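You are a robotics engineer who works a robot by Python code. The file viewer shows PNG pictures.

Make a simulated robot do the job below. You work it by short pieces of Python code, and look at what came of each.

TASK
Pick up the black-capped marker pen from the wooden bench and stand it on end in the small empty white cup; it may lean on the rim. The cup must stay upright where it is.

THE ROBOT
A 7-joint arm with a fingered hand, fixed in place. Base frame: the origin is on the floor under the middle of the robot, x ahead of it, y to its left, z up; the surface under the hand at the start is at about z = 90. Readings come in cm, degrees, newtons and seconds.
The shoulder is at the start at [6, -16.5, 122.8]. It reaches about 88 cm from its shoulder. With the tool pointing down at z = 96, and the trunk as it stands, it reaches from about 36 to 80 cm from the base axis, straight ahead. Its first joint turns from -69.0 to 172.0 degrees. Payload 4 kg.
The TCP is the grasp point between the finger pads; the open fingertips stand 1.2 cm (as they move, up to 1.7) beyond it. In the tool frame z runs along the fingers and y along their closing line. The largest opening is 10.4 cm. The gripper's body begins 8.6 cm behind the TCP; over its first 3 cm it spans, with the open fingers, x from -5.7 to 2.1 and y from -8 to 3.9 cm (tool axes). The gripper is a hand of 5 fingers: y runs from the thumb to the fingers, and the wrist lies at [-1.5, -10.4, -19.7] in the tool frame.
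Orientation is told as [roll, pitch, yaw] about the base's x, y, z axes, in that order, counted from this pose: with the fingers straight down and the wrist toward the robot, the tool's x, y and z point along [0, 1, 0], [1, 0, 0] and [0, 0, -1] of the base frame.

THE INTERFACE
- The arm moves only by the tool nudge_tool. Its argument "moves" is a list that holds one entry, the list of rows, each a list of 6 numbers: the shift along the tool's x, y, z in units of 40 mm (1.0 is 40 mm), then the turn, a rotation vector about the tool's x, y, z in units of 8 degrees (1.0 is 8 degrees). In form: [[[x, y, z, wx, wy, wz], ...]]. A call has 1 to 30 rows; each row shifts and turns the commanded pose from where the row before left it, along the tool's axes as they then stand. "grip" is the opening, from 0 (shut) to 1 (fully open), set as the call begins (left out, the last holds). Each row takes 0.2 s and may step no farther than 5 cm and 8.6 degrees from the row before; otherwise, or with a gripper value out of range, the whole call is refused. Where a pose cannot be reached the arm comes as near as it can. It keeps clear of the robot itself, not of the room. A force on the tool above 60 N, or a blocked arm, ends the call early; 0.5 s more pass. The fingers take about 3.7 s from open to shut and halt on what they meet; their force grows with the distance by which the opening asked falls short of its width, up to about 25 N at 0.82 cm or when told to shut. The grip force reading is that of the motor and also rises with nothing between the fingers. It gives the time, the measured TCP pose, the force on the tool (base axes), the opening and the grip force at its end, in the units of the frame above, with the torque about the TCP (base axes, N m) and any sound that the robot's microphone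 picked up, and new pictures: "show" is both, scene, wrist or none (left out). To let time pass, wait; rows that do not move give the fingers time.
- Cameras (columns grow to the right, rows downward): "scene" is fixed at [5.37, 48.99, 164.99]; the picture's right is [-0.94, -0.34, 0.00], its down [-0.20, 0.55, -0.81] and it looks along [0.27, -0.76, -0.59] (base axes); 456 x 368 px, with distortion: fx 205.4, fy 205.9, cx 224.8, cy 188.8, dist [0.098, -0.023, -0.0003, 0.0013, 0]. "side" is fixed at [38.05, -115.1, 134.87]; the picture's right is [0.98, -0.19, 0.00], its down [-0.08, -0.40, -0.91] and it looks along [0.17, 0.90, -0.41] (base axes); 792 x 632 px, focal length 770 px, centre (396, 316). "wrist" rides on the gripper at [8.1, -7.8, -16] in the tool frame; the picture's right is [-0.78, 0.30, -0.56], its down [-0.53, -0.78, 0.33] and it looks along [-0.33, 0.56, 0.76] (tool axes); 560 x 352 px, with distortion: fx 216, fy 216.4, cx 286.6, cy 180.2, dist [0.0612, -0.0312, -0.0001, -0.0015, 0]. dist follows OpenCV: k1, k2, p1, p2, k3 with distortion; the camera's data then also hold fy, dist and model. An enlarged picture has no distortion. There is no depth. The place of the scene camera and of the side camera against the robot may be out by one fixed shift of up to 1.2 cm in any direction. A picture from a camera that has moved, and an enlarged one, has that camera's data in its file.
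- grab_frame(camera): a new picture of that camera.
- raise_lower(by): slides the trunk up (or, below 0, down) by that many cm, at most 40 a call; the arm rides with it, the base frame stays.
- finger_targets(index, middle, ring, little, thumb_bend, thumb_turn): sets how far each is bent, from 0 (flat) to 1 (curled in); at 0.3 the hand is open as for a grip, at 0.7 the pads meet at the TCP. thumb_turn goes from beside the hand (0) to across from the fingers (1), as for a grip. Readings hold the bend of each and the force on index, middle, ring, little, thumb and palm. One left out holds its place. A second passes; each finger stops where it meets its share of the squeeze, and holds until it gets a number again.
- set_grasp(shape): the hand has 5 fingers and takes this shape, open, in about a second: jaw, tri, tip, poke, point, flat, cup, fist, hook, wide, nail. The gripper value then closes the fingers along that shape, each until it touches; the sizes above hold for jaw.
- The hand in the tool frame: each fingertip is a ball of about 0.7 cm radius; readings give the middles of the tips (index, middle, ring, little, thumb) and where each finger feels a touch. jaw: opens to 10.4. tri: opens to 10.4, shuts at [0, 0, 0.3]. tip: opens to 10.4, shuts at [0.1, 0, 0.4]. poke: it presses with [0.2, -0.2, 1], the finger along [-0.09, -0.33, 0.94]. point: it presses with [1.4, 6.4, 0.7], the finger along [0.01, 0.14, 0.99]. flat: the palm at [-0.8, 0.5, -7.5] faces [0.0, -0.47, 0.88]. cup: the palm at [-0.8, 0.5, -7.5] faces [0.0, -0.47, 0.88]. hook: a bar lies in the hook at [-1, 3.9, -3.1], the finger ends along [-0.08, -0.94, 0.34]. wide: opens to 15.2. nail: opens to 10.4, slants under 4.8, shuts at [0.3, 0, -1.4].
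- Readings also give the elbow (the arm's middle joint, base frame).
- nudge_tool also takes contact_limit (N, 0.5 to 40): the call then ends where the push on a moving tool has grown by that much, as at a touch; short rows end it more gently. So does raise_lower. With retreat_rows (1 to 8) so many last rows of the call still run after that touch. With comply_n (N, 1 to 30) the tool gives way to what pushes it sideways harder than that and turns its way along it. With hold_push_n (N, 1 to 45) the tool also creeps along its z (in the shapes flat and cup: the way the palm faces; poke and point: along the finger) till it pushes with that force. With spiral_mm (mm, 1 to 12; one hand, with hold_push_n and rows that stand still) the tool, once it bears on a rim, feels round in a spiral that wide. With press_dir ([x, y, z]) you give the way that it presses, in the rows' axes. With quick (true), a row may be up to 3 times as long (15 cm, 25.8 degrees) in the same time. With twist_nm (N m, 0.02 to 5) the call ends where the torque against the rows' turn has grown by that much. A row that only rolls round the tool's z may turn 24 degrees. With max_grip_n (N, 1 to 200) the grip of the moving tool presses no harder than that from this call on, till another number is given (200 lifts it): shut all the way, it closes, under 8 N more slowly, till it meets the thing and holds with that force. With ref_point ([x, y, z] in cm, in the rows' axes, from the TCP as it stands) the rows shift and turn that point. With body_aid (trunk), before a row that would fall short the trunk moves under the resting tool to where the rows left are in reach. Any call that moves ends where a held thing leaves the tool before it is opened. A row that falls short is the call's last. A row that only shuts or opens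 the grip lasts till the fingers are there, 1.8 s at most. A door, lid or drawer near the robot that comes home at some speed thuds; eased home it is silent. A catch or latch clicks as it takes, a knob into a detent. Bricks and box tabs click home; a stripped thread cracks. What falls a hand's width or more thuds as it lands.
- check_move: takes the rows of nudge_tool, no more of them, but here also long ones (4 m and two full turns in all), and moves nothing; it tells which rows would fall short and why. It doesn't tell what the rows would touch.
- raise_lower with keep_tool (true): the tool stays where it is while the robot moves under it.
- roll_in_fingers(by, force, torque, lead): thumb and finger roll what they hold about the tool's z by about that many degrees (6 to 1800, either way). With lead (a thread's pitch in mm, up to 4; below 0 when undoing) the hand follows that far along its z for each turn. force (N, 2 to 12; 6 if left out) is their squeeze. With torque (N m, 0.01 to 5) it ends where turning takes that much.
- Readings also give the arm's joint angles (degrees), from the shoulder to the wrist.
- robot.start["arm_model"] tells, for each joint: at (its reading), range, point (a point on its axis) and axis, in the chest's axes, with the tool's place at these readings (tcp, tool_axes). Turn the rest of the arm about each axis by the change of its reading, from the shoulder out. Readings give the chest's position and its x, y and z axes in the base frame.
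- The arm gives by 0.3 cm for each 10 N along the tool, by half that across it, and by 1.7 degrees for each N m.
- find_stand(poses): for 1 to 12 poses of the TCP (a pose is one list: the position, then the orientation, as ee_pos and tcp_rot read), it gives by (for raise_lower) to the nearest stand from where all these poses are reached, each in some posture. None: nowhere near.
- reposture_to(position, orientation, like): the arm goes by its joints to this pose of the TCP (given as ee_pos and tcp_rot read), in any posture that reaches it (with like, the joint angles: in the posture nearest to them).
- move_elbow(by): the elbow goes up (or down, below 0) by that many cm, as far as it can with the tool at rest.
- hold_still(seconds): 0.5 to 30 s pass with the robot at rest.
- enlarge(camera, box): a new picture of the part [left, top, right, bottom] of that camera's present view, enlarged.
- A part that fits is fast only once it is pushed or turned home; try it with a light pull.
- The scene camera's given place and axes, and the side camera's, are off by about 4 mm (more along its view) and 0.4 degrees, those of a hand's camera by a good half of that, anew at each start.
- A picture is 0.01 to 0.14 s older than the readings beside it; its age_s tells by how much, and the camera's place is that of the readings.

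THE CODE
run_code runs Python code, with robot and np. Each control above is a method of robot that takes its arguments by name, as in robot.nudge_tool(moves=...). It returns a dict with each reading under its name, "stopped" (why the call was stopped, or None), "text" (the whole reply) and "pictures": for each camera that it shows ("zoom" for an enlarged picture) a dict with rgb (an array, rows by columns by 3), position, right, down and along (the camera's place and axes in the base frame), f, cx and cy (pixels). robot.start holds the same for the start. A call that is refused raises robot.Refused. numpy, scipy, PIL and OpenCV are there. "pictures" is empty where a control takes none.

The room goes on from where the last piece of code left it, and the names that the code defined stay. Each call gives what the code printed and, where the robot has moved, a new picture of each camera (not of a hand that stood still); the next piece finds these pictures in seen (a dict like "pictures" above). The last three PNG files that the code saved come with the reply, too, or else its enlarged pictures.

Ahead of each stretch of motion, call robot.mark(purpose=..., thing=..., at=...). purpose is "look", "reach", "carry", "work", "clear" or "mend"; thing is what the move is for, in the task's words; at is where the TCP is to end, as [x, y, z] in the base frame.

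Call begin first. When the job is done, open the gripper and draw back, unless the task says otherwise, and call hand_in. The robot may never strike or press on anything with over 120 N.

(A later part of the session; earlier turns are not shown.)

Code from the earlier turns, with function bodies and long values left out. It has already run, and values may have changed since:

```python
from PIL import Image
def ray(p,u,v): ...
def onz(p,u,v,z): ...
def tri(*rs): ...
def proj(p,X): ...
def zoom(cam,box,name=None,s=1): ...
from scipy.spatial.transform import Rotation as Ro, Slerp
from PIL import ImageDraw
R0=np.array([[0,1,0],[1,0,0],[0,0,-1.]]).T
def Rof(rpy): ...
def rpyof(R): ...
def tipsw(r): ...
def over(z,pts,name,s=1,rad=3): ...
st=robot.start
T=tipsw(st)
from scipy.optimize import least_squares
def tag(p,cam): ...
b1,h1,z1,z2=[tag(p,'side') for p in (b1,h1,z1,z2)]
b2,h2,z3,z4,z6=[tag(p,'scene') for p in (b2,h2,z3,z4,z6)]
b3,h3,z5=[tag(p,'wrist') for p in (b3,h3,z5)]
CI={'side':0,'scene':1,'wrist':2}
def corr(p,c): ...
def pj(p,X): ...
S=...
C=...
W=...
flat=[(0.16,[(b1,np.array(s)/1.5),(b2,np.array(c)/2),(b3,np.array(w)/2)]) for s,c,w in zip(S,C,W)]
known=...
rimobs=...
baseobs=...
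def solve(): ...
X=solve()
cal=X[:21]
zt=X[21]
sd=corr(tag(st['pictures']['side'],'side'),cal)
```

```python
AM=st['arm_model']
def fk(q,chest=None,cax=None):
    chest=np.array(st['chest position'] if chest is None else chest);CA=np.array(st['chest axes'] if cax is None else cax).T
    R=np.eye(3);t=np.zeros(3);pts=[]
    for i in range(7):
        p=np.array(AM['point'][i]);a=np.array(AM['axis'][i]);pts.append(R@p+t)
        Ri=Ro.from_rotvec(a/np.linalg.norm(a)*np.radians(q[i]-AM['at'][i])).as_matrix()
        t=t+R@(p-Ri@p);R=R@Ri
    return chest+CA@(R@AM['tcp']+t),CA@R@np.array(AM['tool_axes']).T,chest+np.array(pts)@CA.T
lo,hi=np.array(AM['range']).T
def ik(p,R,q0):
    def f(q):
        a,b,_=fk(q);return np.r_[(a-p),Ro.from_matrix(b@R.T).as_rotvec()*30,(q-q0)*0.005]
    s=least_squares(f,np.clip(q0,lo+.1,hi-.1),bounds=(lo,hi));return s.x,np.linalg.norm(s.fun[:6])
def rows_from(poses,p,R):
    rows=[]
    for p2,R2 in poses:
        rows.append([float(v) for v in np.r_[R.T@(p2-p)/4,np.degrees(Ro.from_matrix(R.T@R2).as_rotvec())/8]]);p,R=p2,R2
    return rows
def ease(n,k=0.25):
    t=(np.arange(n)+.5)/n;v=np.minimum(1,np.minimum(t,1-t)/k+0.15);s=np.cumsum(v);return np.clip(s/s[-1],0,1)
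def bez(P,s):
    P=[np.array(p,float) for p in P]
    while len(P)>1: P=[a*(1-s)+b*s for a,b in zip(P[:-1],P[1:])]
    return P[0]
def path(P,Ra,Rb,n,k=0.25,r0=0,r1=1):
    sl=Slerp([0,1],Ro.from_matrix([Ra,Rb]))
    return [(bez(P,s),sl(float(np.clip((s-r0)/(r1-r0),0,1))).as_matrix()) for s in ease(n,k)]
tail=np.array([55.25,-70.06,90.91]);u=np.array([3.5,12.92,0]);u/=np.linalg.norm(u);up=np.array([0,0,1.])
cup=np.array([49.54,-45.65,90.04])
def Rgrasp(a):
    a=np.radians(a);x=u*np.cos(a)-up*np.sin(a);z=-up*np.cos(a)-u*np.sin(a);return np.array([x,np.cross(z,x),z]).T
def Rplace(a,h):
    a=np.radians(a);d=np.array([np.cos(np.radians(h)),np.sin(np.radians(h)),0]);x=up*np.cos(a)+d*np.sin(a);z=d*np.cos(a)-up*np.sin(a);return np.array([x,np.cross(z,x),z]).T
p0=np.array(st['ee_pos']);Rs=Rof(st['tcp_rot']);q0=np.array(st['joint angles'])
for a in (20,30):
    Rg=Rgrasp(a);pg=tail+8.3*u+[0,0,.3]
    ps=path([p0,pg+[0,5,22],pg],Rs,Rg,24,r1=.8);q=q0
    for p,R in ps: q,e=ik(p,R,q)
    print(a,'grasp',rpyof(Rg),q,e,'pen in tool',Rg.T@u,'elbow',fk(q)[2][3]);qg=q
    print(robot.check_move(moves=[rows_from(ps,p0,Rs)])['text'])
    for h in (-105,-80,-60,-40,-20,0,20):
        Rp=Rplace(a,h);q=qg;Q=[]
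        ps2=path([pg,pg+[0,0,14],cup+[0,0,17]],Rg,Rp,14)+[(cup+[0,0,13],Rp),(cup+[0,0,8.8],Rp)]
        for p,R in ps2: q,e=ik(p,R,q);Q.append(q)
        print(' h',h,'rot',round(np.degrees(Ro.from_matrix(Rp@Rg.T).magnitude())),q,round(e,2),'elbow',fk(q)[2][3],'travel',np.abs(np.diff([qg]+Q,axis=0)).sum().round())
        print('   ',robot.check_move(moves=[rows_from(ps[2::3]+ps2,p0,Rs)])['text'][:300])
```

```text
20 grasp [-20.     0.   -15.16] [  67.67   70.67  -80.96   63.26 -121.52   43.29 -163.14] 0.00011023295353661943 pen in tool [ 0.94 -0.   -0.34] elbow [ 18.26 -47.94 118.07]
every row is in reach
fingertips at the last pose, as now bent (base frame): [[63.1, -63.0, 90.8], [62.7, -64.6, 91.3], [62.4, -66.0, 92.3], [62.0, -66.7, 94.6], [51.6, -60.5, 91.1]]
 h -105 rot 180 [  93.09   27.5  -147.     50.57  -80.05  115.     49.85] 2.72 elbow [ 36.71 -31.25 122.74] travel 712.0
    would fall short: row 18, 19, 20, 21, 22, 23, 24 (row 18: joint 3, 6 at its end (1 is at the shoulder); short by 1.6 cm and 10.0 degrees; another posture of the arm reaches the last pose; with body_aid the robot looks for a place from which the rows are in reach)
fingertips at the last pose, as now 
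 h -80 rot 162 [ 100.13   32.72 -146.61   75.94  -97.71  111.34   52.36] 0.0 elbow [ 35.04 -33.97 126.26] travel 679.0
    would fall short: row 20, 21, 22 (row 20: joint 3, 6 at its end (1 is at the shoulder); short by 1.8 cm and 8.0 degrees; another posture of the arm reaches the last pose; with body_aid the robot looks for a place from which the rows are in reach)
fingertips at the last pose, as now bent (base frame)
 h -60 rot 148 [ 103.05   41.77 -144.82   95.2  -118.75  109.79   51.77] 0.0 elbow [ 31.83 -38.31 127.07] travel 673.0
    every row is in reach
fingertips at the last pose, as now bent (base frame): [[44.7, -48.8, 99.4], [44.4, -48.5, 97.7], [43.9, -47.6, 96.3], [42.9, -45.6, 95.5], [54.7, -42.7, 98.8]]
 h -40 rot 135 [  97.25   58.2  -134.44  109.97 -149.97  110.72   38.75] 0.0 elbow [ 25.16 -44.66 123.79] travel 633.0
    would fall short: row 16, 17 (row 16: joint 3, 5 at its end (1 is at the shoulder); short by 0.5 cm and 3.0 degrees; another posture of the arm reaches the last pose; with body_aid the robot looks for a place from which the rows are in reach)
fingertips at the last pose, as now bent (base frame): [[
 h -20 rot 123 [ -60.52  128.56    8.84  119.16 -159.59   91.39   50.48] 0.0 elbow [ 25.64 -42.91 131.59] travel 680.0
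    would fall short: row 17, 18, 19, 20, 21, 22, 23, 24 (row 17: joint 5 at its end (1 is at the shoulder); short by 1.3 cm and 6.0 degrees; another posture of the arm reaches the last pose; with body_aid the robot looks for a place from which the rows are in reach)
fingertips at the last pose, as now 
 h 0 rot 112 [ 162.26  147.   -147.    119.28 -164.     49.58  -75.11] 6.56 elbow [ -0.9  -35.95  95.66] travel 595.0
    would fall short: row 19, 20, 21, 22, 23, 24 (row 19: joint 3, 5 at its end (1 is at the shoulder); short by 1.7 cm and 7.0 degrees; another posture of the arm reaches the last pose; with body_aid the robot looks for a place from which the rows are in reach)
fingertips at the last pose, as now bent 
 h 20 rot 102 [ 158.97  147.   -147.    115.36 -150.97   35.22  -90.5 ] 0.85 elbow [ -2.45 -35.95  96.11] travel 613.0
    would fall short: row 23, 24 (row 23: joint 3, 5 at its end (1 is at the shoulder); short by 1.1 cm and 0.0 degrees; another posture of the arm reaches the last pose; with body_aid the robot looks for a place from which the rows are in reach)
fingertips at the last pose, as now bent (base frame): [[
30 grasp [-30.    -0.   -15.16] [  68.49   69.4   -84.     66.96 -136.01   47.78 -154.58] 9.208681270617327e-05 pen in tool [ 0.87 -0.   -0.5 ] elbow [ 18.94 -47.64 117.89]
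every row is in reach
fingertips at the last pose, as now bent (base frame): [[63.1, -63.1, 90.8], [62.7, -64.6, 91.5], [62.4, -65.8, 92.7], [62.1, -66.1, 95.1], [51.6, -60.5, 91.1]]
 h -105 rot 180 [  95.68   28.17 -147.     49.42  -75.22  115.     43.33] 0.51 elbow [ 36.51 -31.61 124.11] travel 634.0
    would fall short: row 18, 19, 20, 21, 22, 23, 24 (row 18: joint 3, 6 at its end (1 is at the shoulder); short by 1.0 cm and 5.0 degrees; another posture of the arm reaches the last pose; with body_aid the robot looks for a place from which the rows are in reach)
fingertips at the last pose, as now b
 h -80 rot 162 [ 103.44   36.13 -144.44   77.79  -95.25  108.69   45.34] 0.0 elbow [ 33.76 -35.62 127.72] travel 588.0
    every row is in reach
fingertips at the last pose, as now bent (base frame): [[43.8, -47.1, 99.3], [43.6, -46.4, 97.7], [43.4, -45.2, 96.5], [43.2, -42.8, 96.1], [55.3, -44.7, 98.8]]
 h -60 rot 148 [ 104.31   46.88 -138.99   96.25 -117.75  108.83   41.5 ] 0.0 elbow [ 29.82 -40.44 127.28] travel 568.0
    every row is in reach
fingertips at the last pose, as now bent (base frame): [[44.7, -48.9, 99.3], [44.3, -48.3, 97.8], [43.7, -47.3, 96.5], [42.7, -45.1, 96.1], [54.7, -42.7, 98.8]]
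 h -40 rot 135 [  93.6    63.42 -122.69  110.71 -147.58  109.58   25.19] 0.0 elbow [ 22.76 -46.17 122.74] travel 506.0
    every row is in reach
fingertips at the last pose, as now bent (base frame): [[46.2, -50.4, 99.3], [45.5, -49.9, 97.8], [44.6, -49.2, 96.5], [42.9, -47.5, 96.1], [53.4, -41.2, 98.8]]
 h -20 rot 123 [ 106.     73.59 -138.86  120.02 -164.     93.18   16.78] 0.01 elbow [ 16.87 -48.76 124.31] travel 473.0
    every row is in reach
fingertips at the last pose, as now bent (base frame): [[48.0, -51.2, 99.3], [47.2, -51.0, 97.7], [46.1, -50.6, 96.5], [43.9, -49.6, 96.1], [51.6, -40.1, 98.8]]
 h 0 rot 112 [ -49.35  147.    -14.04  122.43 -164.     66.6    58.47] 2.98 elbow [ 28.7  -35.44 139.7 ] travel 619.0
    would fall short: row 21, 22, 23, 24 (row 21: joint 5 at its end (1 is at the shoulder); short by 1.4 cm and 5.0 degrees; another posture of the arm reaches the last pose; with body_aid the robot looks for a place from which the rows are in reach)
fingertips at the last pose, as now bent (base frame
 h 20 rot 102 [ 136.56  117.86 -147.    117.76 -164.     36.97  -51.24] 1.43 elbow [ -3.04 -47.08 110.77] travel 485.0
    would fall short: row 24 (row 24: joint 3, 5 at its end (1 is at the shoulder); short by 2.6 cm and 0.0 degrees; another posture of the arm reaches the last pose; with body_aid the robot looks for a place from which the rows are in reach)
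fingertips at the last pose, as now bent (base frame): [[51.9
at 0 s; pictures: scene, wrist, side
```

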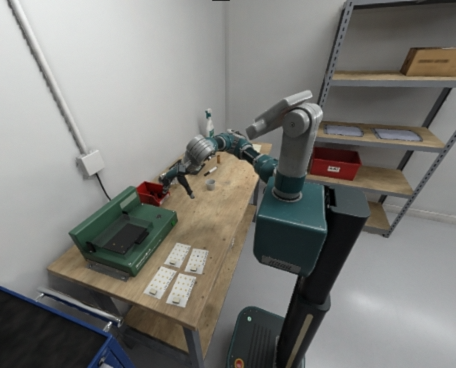

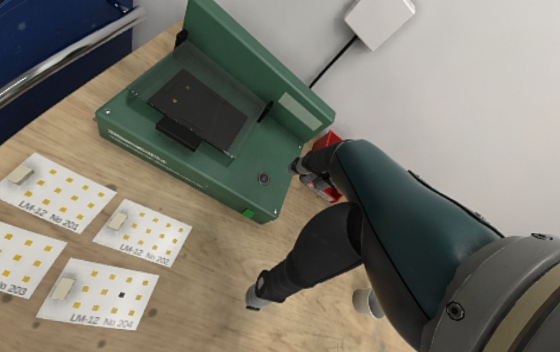

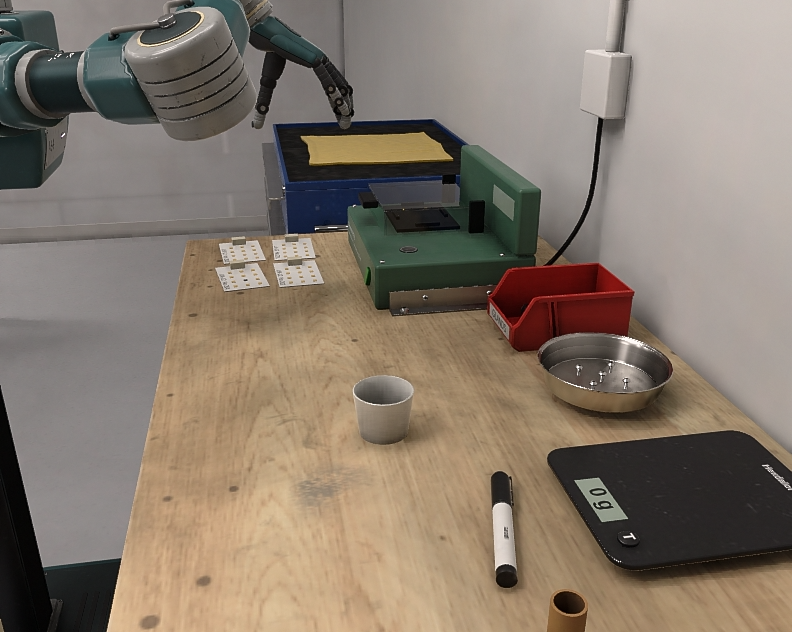

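```python
for a in (25,30,35):
    Rg=Rgrasp(a);pg=tail+8.3*u+[0,0,.3]
    ps=path([p0,pg+[0,5,22],pg],Rs,Rg,24,r1=.8);q=q0
    for p,R in ps: q,e=ik(p,R,q)
    qg=q;print(a,q,'cam',pg+Rg@[8.1,-7.8,-16],'wrist',pg+Rg@[-1.5,-10.4,-19.7])
    for h in (30,45,60,75,90):
        Rp=Rplace(a,h);q=qg;Q=[]
        ps2=path([pg,pg+[0,0,14],cup+[0,0,17]],Rg,Rp,14)+[(cup+[0,0,13],Rp),(cup+[0,0,8.8],Rp)]
        for p,R in ps2: q,e=ik(p,R,q);Q.append(q)
        print(' h',h,'rot',round(np.degrees(Ro.from_matrix(Rp@Rg.T).magnitude())),q,round(e,2),'elbow',fk(q)[2][3],'wrist',p+R@[-1.5,-10.4,-19.7],'travel',np.abs(np.diff([qg]+Q,axis=0)).sum().round())
        print('   ',robot.check_move(moves=[rows_from(ps[2::3]+ps2,p0,Rs)])['text'].split('\n')[0][:200])
```

```text
25 [  68.13   70.14  -82.46   65.32 -129.12   45.36 -158.48] cam [ 53.58 -46.4  102.29] wrist [ 49.2  -52.61 109.7 ]
 h 30 rot 98 [ 132.91  116.89 -147.    111.52 -164.     18.58  -51.09] 0.34 elbow [ -3.4  -47.33 111.73] wrist [ 28.33 -45.89 105.81] travel 498.0
    would fall short: row 24 (row 24: joint 3, 5 at its end (1 is at the shoulder); short by 0.5 cm and 0.0 degrees; another posture of the arm reaches the last pose; with body_aid the robot looks for a p
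 h 45 rot 94 [ 124.66  109.18 -143.18  101.06  -40.61    6.24 -172.  ] 0.01 elbow [ -1.34 -49.02 115.74] wrist [ 29.11 -51.37 105.81] travel 390.0
    every row is in reach
 h 60 rot 91 [ -16.12   51.36   31.43   88.23  -72.53   48.78 -165.31] 0.0 elbow [  1.98 -43.72 102.68] wrist [ 31.29 -56.46 105.81] travel 451.0
    every row is in reach
 h 75 rot 90 [   9.38   39.7    38.77   75.98  -89.95   83.86 -172.  ] 1.11 elbow [ 11.68 -39.19  98.  ] wrist [ 34.71 -60.82 105.81] travel 507.0
    would fall short: row 12, 13, 14, 15, 16, 17, 18, 19, 20, 21, 22, 23, 24 (row 12: joint 7 at its end (1 is at the shoulder); short by 1.6 cm and 6.0 degrees; another posture of the arm reaches the las
 h 90 rot 91 [  17.16   41.66   35.26   71.01  -90.01   96.33 -172.  ] 5.1 elbow [ 14.83 -39.97  99.71] wrist [ 39.14 -64.14 105.81] travel 533.0
    would fall short: row 11, 12, 13, 14, 15, 16, 17, 18, 19, 20, 21, 22, 23, 24 (row 11: joint 7 at its end (1 is at the shoulder); short by 0.6 cm and 2.0 degrees; another posture of the arm reaches the
30 [  68.49   69.4   -84.     66.96 -136.01   47.78 -154.58] cam [ 53.82 -45.52 101.02] wrist [ 49.62 -51.08 109.02]
 h 30 rot 98 [ 127.62  112.16 -143.92  112.55 -164.     22.49  -48.83] 0.01 elbow [ -2.3  -48.45 114.32] wrist [ 28.92 -45.55 107.39] travel 470.0
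    every row is in reach
 h 45 rot 94 [  68.51  100.21  -99.73  102.76  -98.57   -7.46 -104.3 ] 0.05 elbow [  2.08 -50.33 123.95] wrist [ 29.59 -50.89 107.39] travel 401.0
    every row is in reach
 h 60 rot 91 [ 139.84  110.97 -147.     92.54  -51.51   30.53 -172.  ] 0.88 elbow [  0.1  -48.65 113.16] wrist [ 31.63 -55.87 107.39] travel 386.0
    would fall short: row 24 (row 24: joint 3, 7 at its end (1 is at the shoulder); short by 1.1 cm and 0.0 degrees; another posture of the arm reaches the last pose; with body_aid the robot looks for a p
 h 75 rot 90 [   7.06   42.62   36.04   78.28  -89.95   80.96 -172.  ] 0.95 elbow [ 10.59 -40.4   98.92] wrist [ 34.88 -60.16 107.39] travel 509.0
    would fall short: row 13, 14, 15, 16, 17, 18, 19, 20, 21, 24 (row 13: joint 7 at its end (1 is at the shoulder); short by 1.9 cm and 7.0 degrees; another posture of the arm reaches the last pose; with
 h 90 rot 91 [  14.99   44.15   32.47   74.25  -90.01   93.28 -172.  ] 5.25 elbow [ 13.75 -40.97 100.36] wrist [ 39.14 -63.46 107.39] travel 553.0
    would fall short: row 12, 13, 14, 15, 16, 17, 18, 19, 20, 21, 22, 23, 24 (row 12: joint 7 at its end (1 is at the shoulder); short by 1.6 cm and 6.0 degrees; another posture of the arm reaches the las
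35 [  68.77   68.47  -85.62   68.21 -142.24   50.44 -151.36] cam [ 54.03 -44.75  99.67] wrist [ 50.02 -49.61 108.21]
 h 30 rot 98 [ 114.04  106.13 -133.76  113.51 -164.     25.41  -44.27] 0.02 elbow [ -0.79 -49.58 118.22] wrist [ 29.62 -45.14 108.91] travel 421.0
    every row is in reach
 h 45 rot 94 [  88.37  101.69 -113.08  104.08 -113.19    3.45  -95.17] 0.04 elbow [  0.9  -50.18 122.13] wrist [ 30.17 -50.32 108.91] travel 351.0
    every row is in reach
 h 60 rot 91 [ 135.52  106.68 -145.97   92.47  -51.54   28.13 -172.  ] 0.01 elbow [  1.11 -49.41 115.41] wrist [ 32.03 -55.17 108.91] travel 393.0
    every row is in reach
 h 75 rot 90 [   4.67   45.81   33.36   80.42  -89.9    77.88 -172.  ] 0.72 elbow [  9.54 -41.66 100.07] wrist [ 35.1  -59.38 108.91] travel 514.0
    would fall short: row 14, 15, 16, 17, 18, 19, 20, 24 (row 14: joint 7 at its end (1 is at the shoulder); short by 1.6 cm and 7.0 degrees; another posture of the arm reaches the last pose; with body_ai
 h 90 rot 91 [  12.71   47.     29.63   77.37  -90.01   89.88 -172.  ] 5.32 elbow [ 12.64 -42.05 101.23] wrist [ 39.14 -62.65 108.91] travel 579.0
    would fall short: row 12, 13, 14, 15, 16, 17, 18, 19, 20, 21, 22, 23, 24 (row 12: joint 7 at its end (1 is at the shoulder); short by 0.5 cm and 2.0 degrees; another posture of the arm reaches the las
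at 0 s; pictures: scene, wrist, side
```

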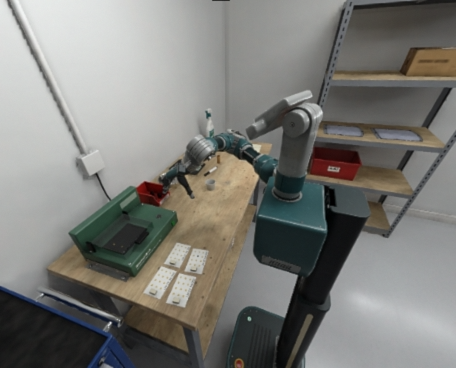

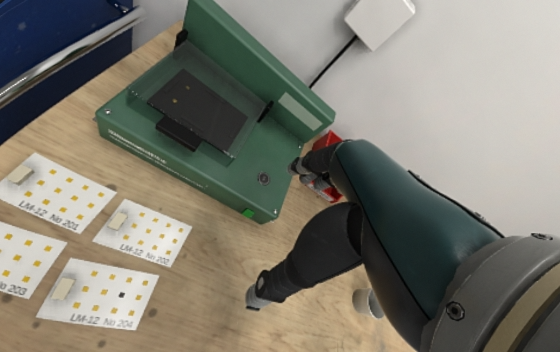

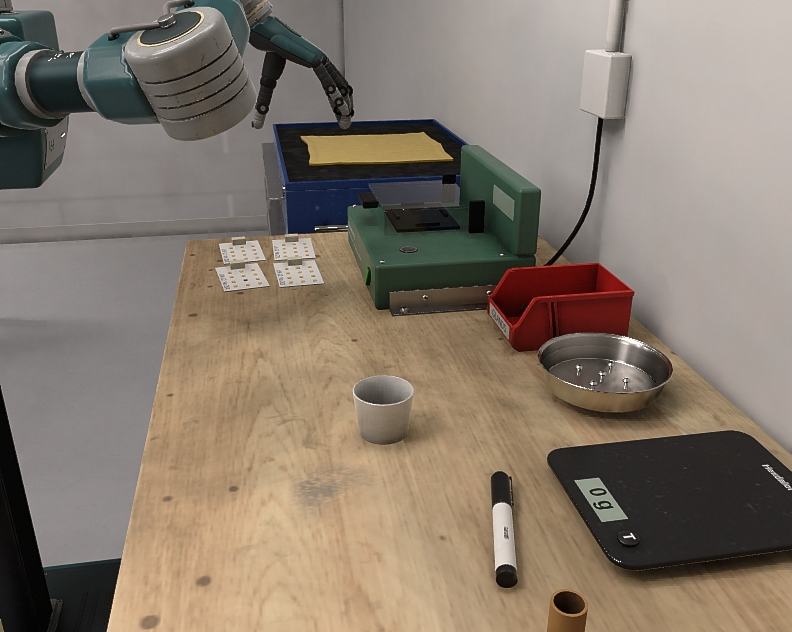

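```python
A=30;Rg=Rgrasp(A);G=tail+8.2*u
pre=G+[0,0,4.5]
robot.mark(purpose='reach',thing='black-capped marker pen',at=[float(v) for v in G+[0,0,.3]])
r=robot.set_grasp(shape='tip');print(r['text'])
cp,cR=np.array(r['ee_pos']),Rof(r['tcp_rot'])
def go(poses,**kw):
    global cp,cR,r
    rows=rows_from(poses,cp,cR)
    r=robot.nudge_tool(moves=[rows],**kw)
    if r['stopped']: cp,cR=np.array(r['ee_pos']),Rof(r['tcp_rot'])
    else: cp,cR=poses[-1]
    print(r['text']);print('commanded',cp,rpyof(cR));return r
ps=path([cp,np.array([52,-35,116.]),pre+[0,1,12],pre],cR,Rg,22,r1=.85)
print(np.abs(np.array(rows_from(ps,cp,cR))).max(0), max(np.linalg.norm(x[:3]) for x in rows_from(ps,cp,cR))*4)
ck=robot.check_move(moves=[rows_from(ps,cp,cR)])['text'];print(ck)
if ck.startswith('every'): go(ps,grip=0.42)
```

```text
clock: 0.9
ee_pos: [44.84, -5.48, 115.93]
tcp_rot: [0.2, 0.1, 0.0]
ft_force: [0.1, 0.3, -0.7]
ft_torque: [0.0, -0.01, 0.0]
opening: 10.31
gripper_force: 0.1
shape: tip
bend: [0.31, 0.9, 0.94, 0.92, 0.3, 0.97]
finger forces: [0.0, 0.0, 0.0, 0.0, 0.0, 0.0]
fingertips: [[0.12, 5.7, 0.3], [-0.89, -0.32, -4.27], [-2.52, -0.73, -5.35], [-3.67, -0.79, -5.51], [0.0, -5.92, 0.25]]
joint angles: [95.3, 40.7, -68.8, 128.2, -109.3, 103.6, -99.2]
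elbow: [32.65, -37.37, 125.83]
trunk travel left (down, up): [-72.3, 18.7]
chest position: [0.3, -0.3, 122.77]
chest axes: [[1.0, 0.0, -0.0023], [0.0, 1.0, 0.0023], [0.0023, -0.0023, 1.0]]
[1.11 0.33 0.58 0.03 0.24 0.12] 4.698406428839948
every row is in reach
fingertips at the last pose, as now bent (base frame): [[63.0, -63.7, 95.3], [57.5, -60.7, 99.7], [56.8, -61.4, 101.4], [56.5, -62.3, 102.2], [51.7, -60.7, 95.4]]
clock: 6.6
ee_pos: [57.45, -62.01, 95.71]
tcp_rot: [-29.9, -0.3, -15.3]
ft_force: [-0.1, -0.3, 0.0]
ft_torque: [0.0, -0.02, 0.01]
opening: 4.29
gripper_force: 0.1
shape: tip
bend: [0.53, 0.93, 0.95, 0.96, 0.53, 1.0]
finger forces: [0.1, 0.0, 0.0, 0.0, 0.0, 0.1]
fingertips: [[0.0, 2.88, 0.43], [-0.85, -0.34, -4.78], [-2.51, -0.69, -5.44], [-3.69, -0.73, -6.2], [-0.09, -2.89, 0.29]]
joint angles: [73.4, 72.1, -83.5, 71.6, -134.6, 53.0, -157.1]
elbow: [17.84, -47.85, 119.91]
joints allow a turn about the tool's z of: [100.0, -10.0]
trunk travel left (down, up): [-72.3, 18.7]
chest position: [0.26, -0.56, 123.0]
chest axes: [[1.0, 0.0, -0.0022], [0.0, 1.0, 0.0043], [0.0022, -0.0043, 1.0]]
commanded [ 57.39 -62.15  95.41] [-30.     0.   -15.16]
at 7 s; pictures: scene, wrist, side
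```

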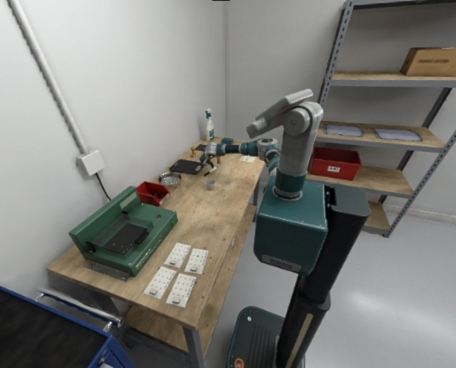

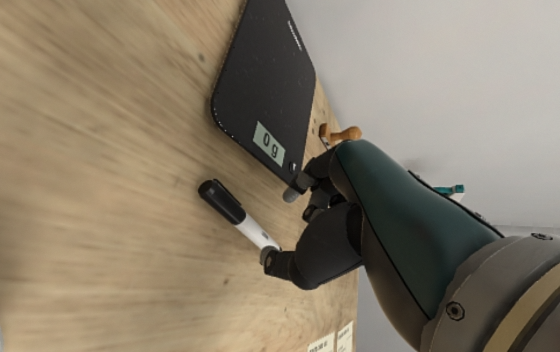

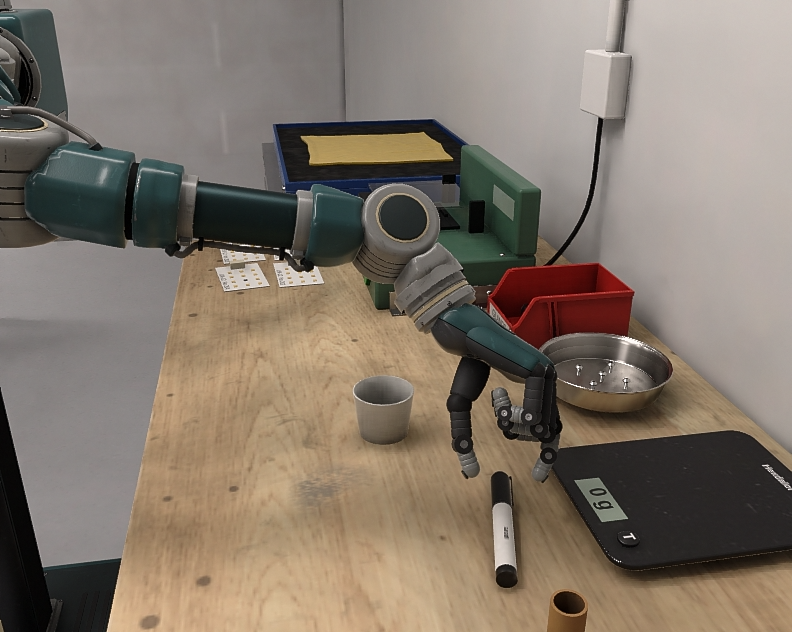

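```python
T1=tipsw(r);print(T1)
axis=np.array([tail+s*u for s in (0,8.2,13.4)])
g1=tag(zoom('side',[420,400,600,600]),'side');over(corr(g1,cal),np.r_[T1,axis],'z0.png',1.5)
g2=tag(zoom('wrist',[185,160,325,290]),'wrist');over(corr(g2,cal),np.r_[T1,axis],'z1.png',2)
g3=tag(zoom('scene',[190,140,240,195]),'scene');over(corr(g3,cal),np.r_[T1,axis],'z2.png',2)
```

```text
[[ 60.17 -62.98  95.35]
 [ 57.53 -60.33 100.28]
 [ 56.9  -61.3  101.67]
 [ 56.68 -61.91 102.92]
 [ 54.6  -61.46  95.49]]
at 7 s; pictures: z0.png, z1.png, z2.png
```

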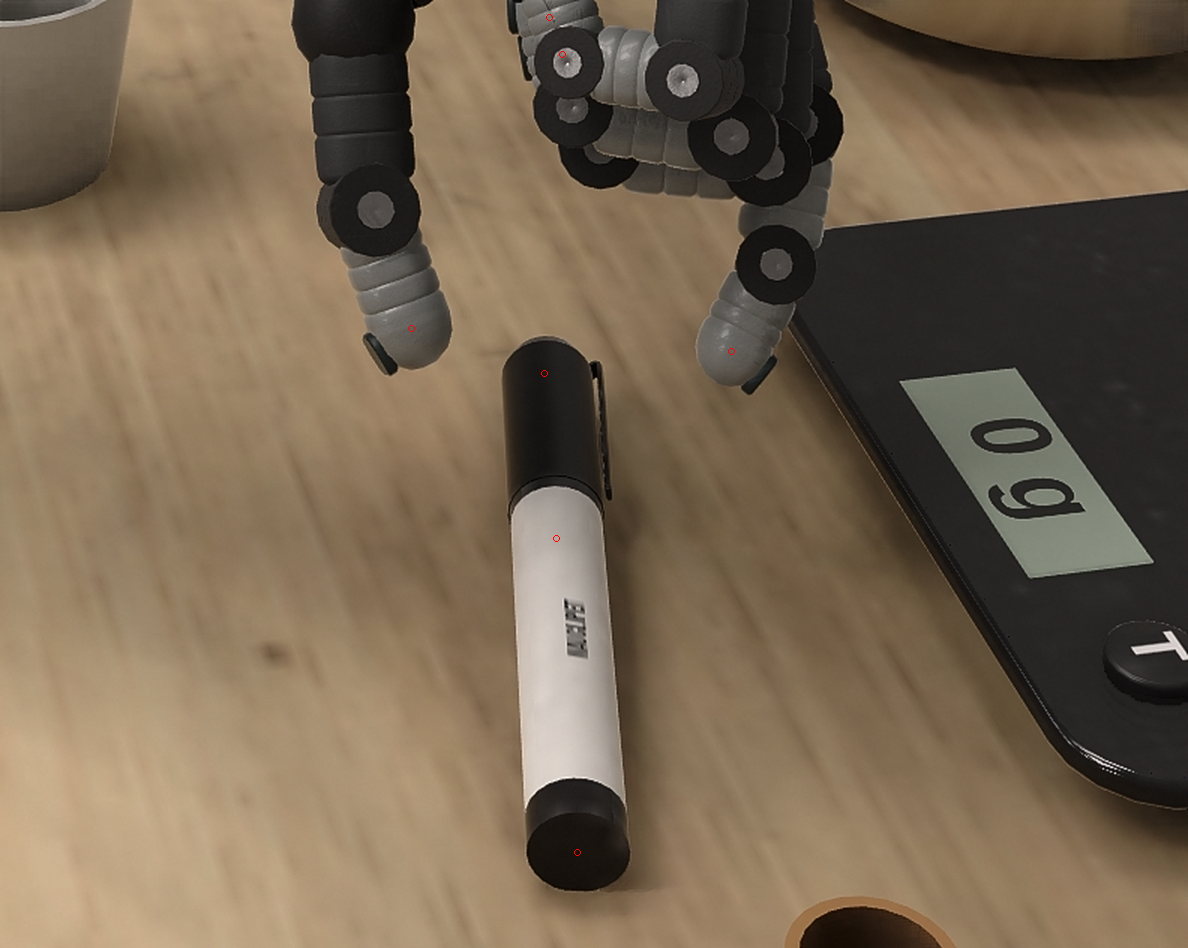

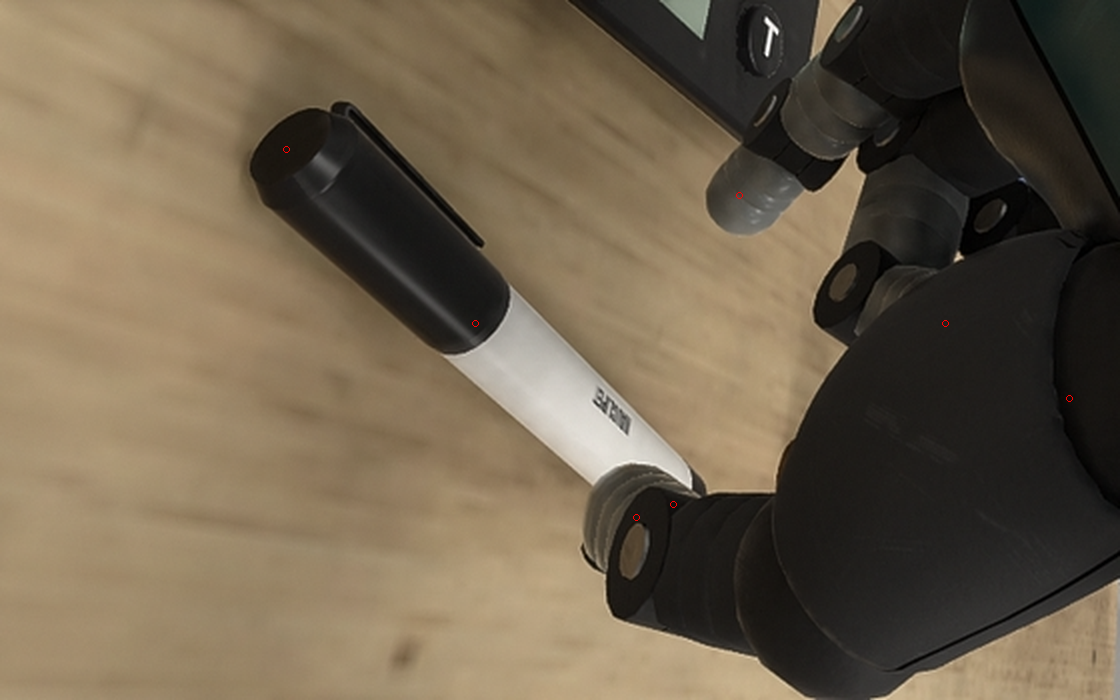

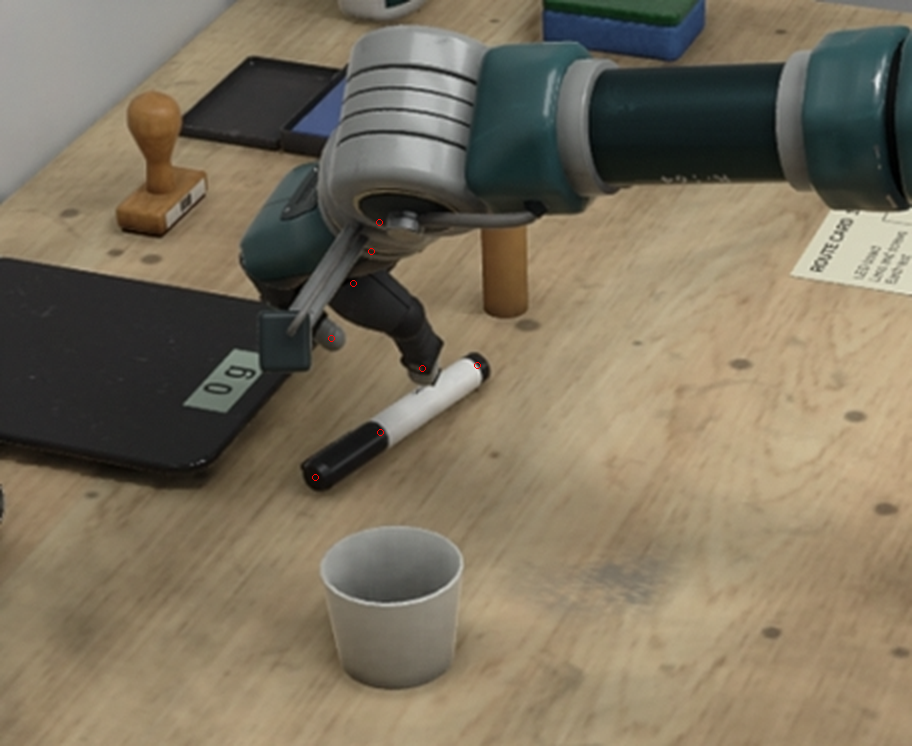

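```python
def sync():
    global cp,cR
    cp,cR=np.array(r['ee_pos']),Rof(r['tcp_rot'])
sync()
mid=(T1[0]+T1[4])/2
tgt=cp+(tail+8.15*u-mid);tgt[2]=cp[2]+90.88-mid[2]
robot.mark(purpose='reach',thing='black-capped marker pen',at=[float(v) for v in tgt])
go(path([cp,tgt],cR,cR,7),contact_limit=4)
T2=tipsw(r);print(T2)
m=(T2[0]+T2[4])/2
if abs(m[2]-90.9)<0.13:
    go([(cp,cR)]*3,grip=0,max_grip_n=9)
    print(tipsw(r))
g1=tag(zoom('side',[420,420,600,600]),'side');over(corr(g1,cal),np.r_[tipsw(r),axis],'z0.png',1.5)
g2=tag(zoom('wrist',[185,140,325,270]),'wrist');over(corr(g2,cal),np.r_[tipsw(r),axis],'z1.png',2)
```

```text
clock: 9.0
ee_pos: [57.45, -62.12, 91.25]
tcp_rot: [-29.9, -0.2, -15.3]
ft_force: [-0.1, 1.3, 2.5]
ft_torque: [0.0, 0.06, -0.01]
opening: 4.3
gripper_force: 0.0
shape: tip
bend: [0.53, 0.93, 0.95, 0.96, 0.53, 1.0]
finger forces: [0.5, 0.0, 0.0, 0.0, 1.9, 0.0]
fingertips: [[0.0, 2.88, 0.43], [-0.85, -0.34, -4.78], [-2.51, -0.69, -5.44], [-3.69, -0.73, -6.2], [-0.09, -2.89, 0.29]]
touch: [[0.26, 3.02, 1.2], -, -, -, [0.41, -3.38, 1.22]]
joint angles: [68.9, 69.9, -84.7, 68.4, -137.0, 48.2, -152.8]
elbow: [18.83, -47.86, 118.3]
joints allow a turn about the tool's z of: [100.0, -10.0]
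trunk travel left (down, up): [-72.3, 18.7]
chest position: [0.24, -0.53, 123.01]
chest axes: [[1.0, 0.0001, -0.002], [-0.0001, 1.0, 0.0041], [0.002, -0.0041, 1.0]]
commanded [ 57.44 -61.98  91.17] [-29.9  -0.3 -15.3]
[[ 60.17 -63.09  90.89]
 [ 57.54 -60.44  95.82]
 [ 56.91 -61.42  97.21]
 [ 56.69 -62.03  98.46]
 [ 54.6  -61.57  91.03]]
clock: 11.5
ee_pos: [57.35, -62.24, 91.32]
tcp_rot: [-29.9, -0.5, -15.5]
ft_force: [0.3, -0.3, 5.0]
mean force: [0.74, -0.11, 3.88]
ft_torque: [-0.04, -0.04, -0.01]
opening: 0.82
gripper_force: 9.2
shape: tip
bend: [0.64, 0.98, 1.0, 1.0, 0.66, 1.0]
finger forces: [13.6, 0.1, 0.0, 0.0, 8.8, 0.1]
fingertips: [[0.1, 1.21, 0.45], [-0.9, -0.24, -5.5], [-2.57, -0.68, -6.33], [-3.61, -0.76, -6.83], [-0.03, -1.39, 0.23]]
touch: [[0.23, 1.02, 0.88], -, -, -, [-0.02, -0.83, 0.32]]
joint angles: [68.9, 69.9, -84.7, 68.2, -137.1, 48.0, -152.8]
elbow: [18.83, -47.86, 118.3]
joints allow a turn about the tool's z of: [100.0, -10.0]
trunk travel left (down, up): [-72.3, 18.7]
chest position: [0.21, -0.51, 123.01]
chest axes: [[1.0, -0.0001, -0.0018], [0.0001, 1.0, 0.0039], [0.0018, -0.0039, 1.0]]
commanded [ 57.44 -61.98  91.17] [-29.9  -0.3 -15.3]
[[ 58.48 -62.7   90.89]
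 [ 57.6  -60.27  96.53]
 [ 56.89 -61.15  98.08]
 [ 56.63 -61.75  99.03]
 [ 55.97 -62.    91.12]]
at 12 s; pictures: scene, wrist, side, z0.png, z1.png
```

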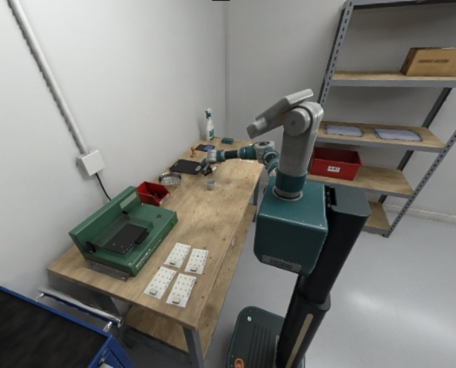

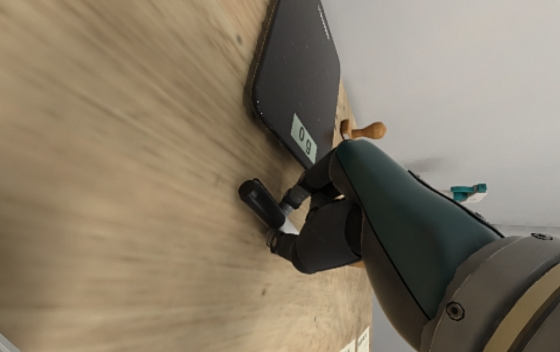

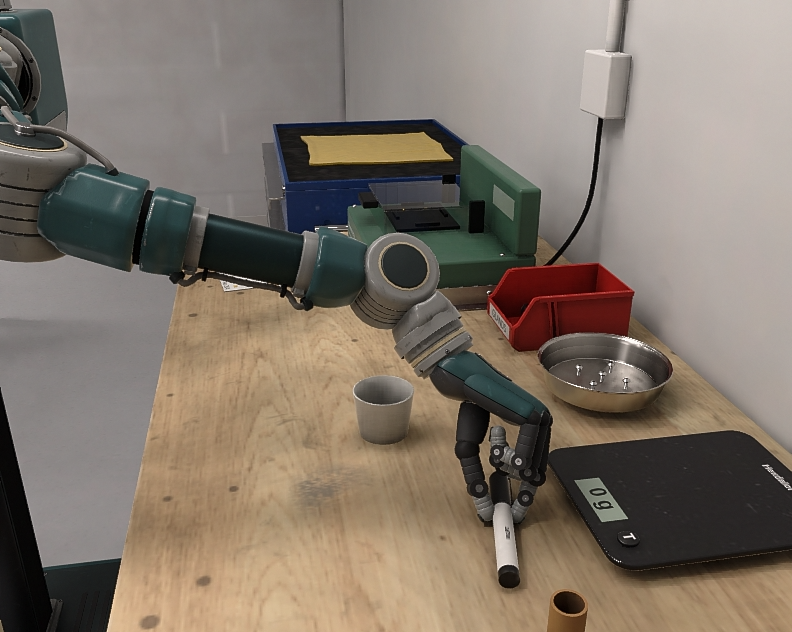

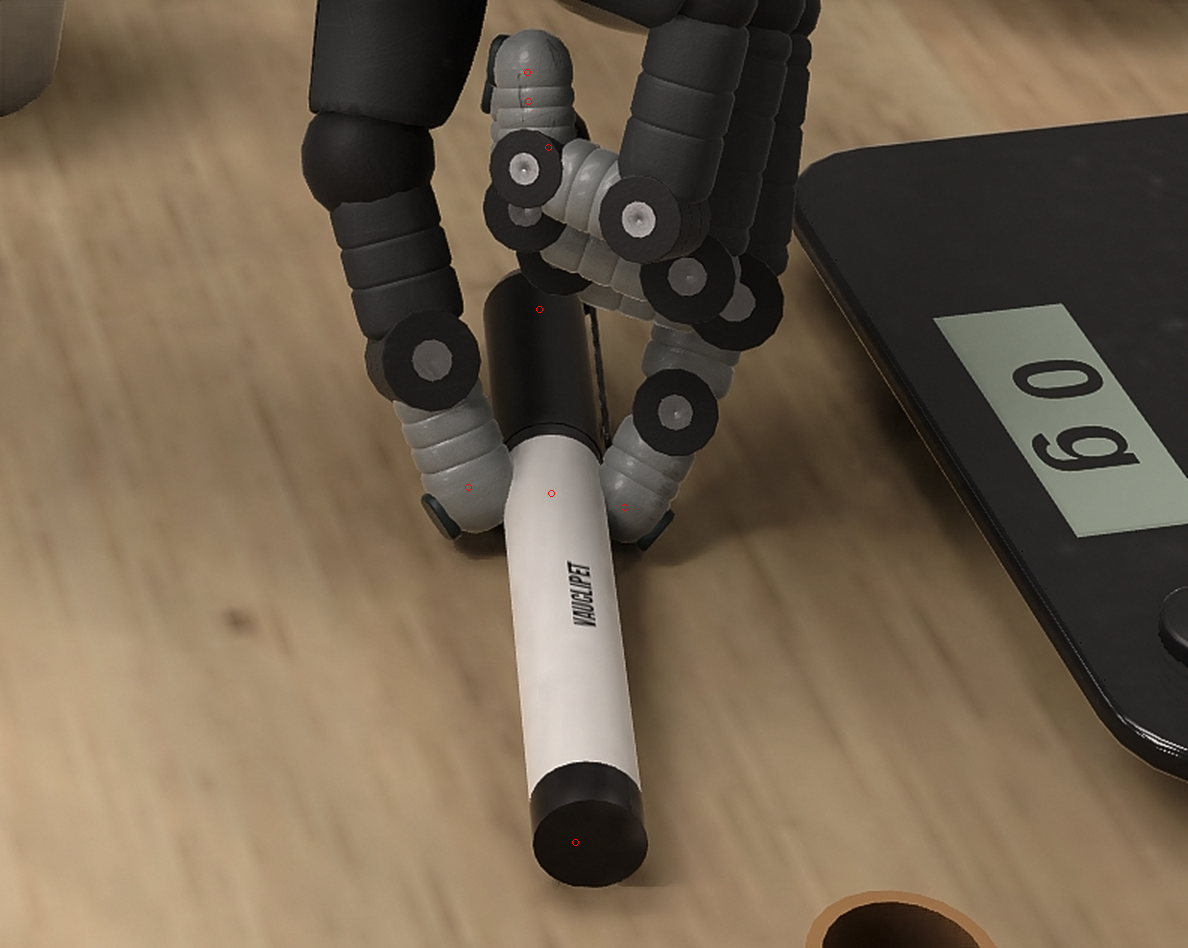

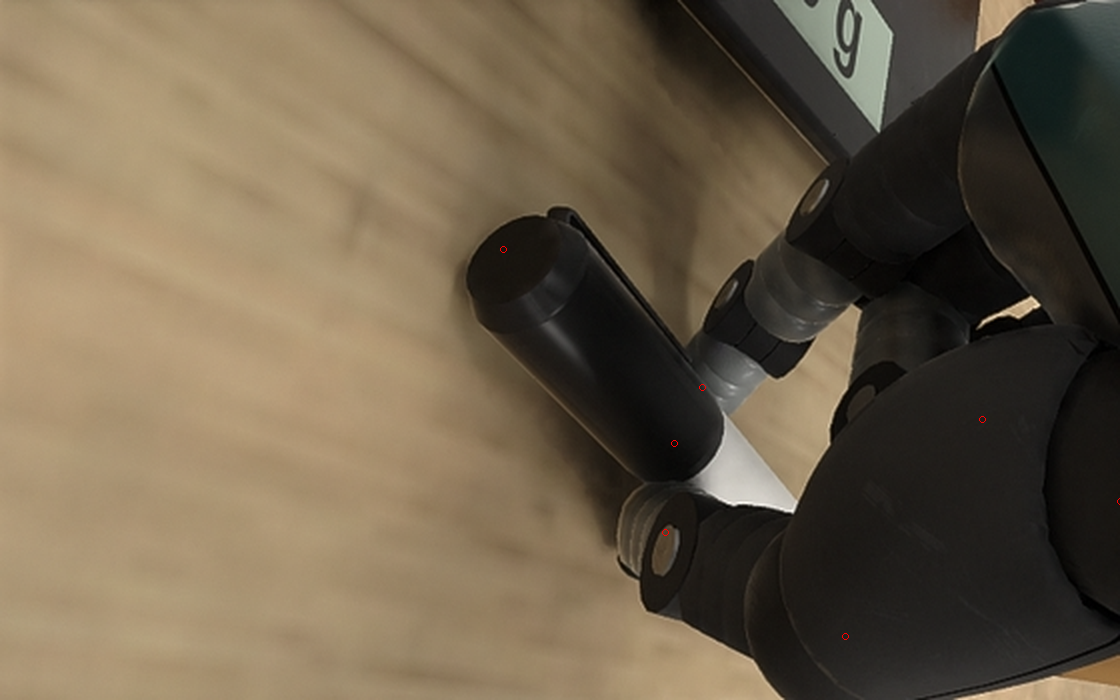

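```python
sync()
robot.mark(purpose='carry',thing='black-capped marker pen',at=[49.3,-45.9,98.6])
go(path([cp,cp+[0,0,6]],cR,cR,7))
print(tipsw(r))
g1=tag(zoom('side',[420,360,600,560]),'side');over(corr(g1,cal),tipsw(r),'z0.png',1.5)
g2=tag(zoom('wrist',[205,160,325,270]),'wrist');over(corr(g2,cal),tipsw(r),'z1.png',2)
g3=tag(zoom('scene',[190,145,230,185]),'scene');over(corr(g3,cal),tipsw(r),'z2.png',2)
```

```text
clock: 13.4
ee_pos: [57.5, -62.07, 96.79]
tcp_rot: [-29.9, -0.1, -15.4]
ft_force: [-0.7, 0.4, 0.5]
ft_torque: [-0.01, -0.01, 0.01]
opening: 0.99
gripper_force: 4.4
shape: tip
bend: [0.65, 0.99, 1.0, 1.0, 0.64, 1.0]
finger forces: [4.5, 0.0, 0.1, 0.0, 4.5, 0.0]
fingertips: [[0.1, 1.21, 0.45], [-0.95, -0.31, -5.61], [-2.56, -0.51, -6.28], [-3.67, -0.7, -6.86], [0.04, -1.6, 0.3]]
touch: [[0.12, 0.73, 0.36], -, -, -, [-0.09, -1.01, 0.34]]
joint angles: [74.0, 72.5, -82.2, 72.2, -134.1, 54.5, -158.6]
elbow: [17.65, -48.19, 119.89]
joints allow a turn about the tool's z of: [110.0, -10.0]
trunk travel left (down, up): [-72.3, 18.7]
chest position: [0.26, -0.57, 123.0]
chest axes: [[1.0, 0.0, -0.0022], [0.0, 1.0, 0.0044], [0.0022, -0.0044, 1.0]]
commanded [ 57.35 -62.24  97.32] [-29.9  -0.5 -15.5]
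[[ 58.63 -62.52  96.35]
 [ 57.72 -60.08 102.13]
 [ 57.24 -61.05 103.51]
 [ 56.88 -61.65 104.57]
 [ 55.93 -61.76  96.51]]
at 13 s; pictures: scene, wrist, side, z0.png, z1.png, z2.png
```

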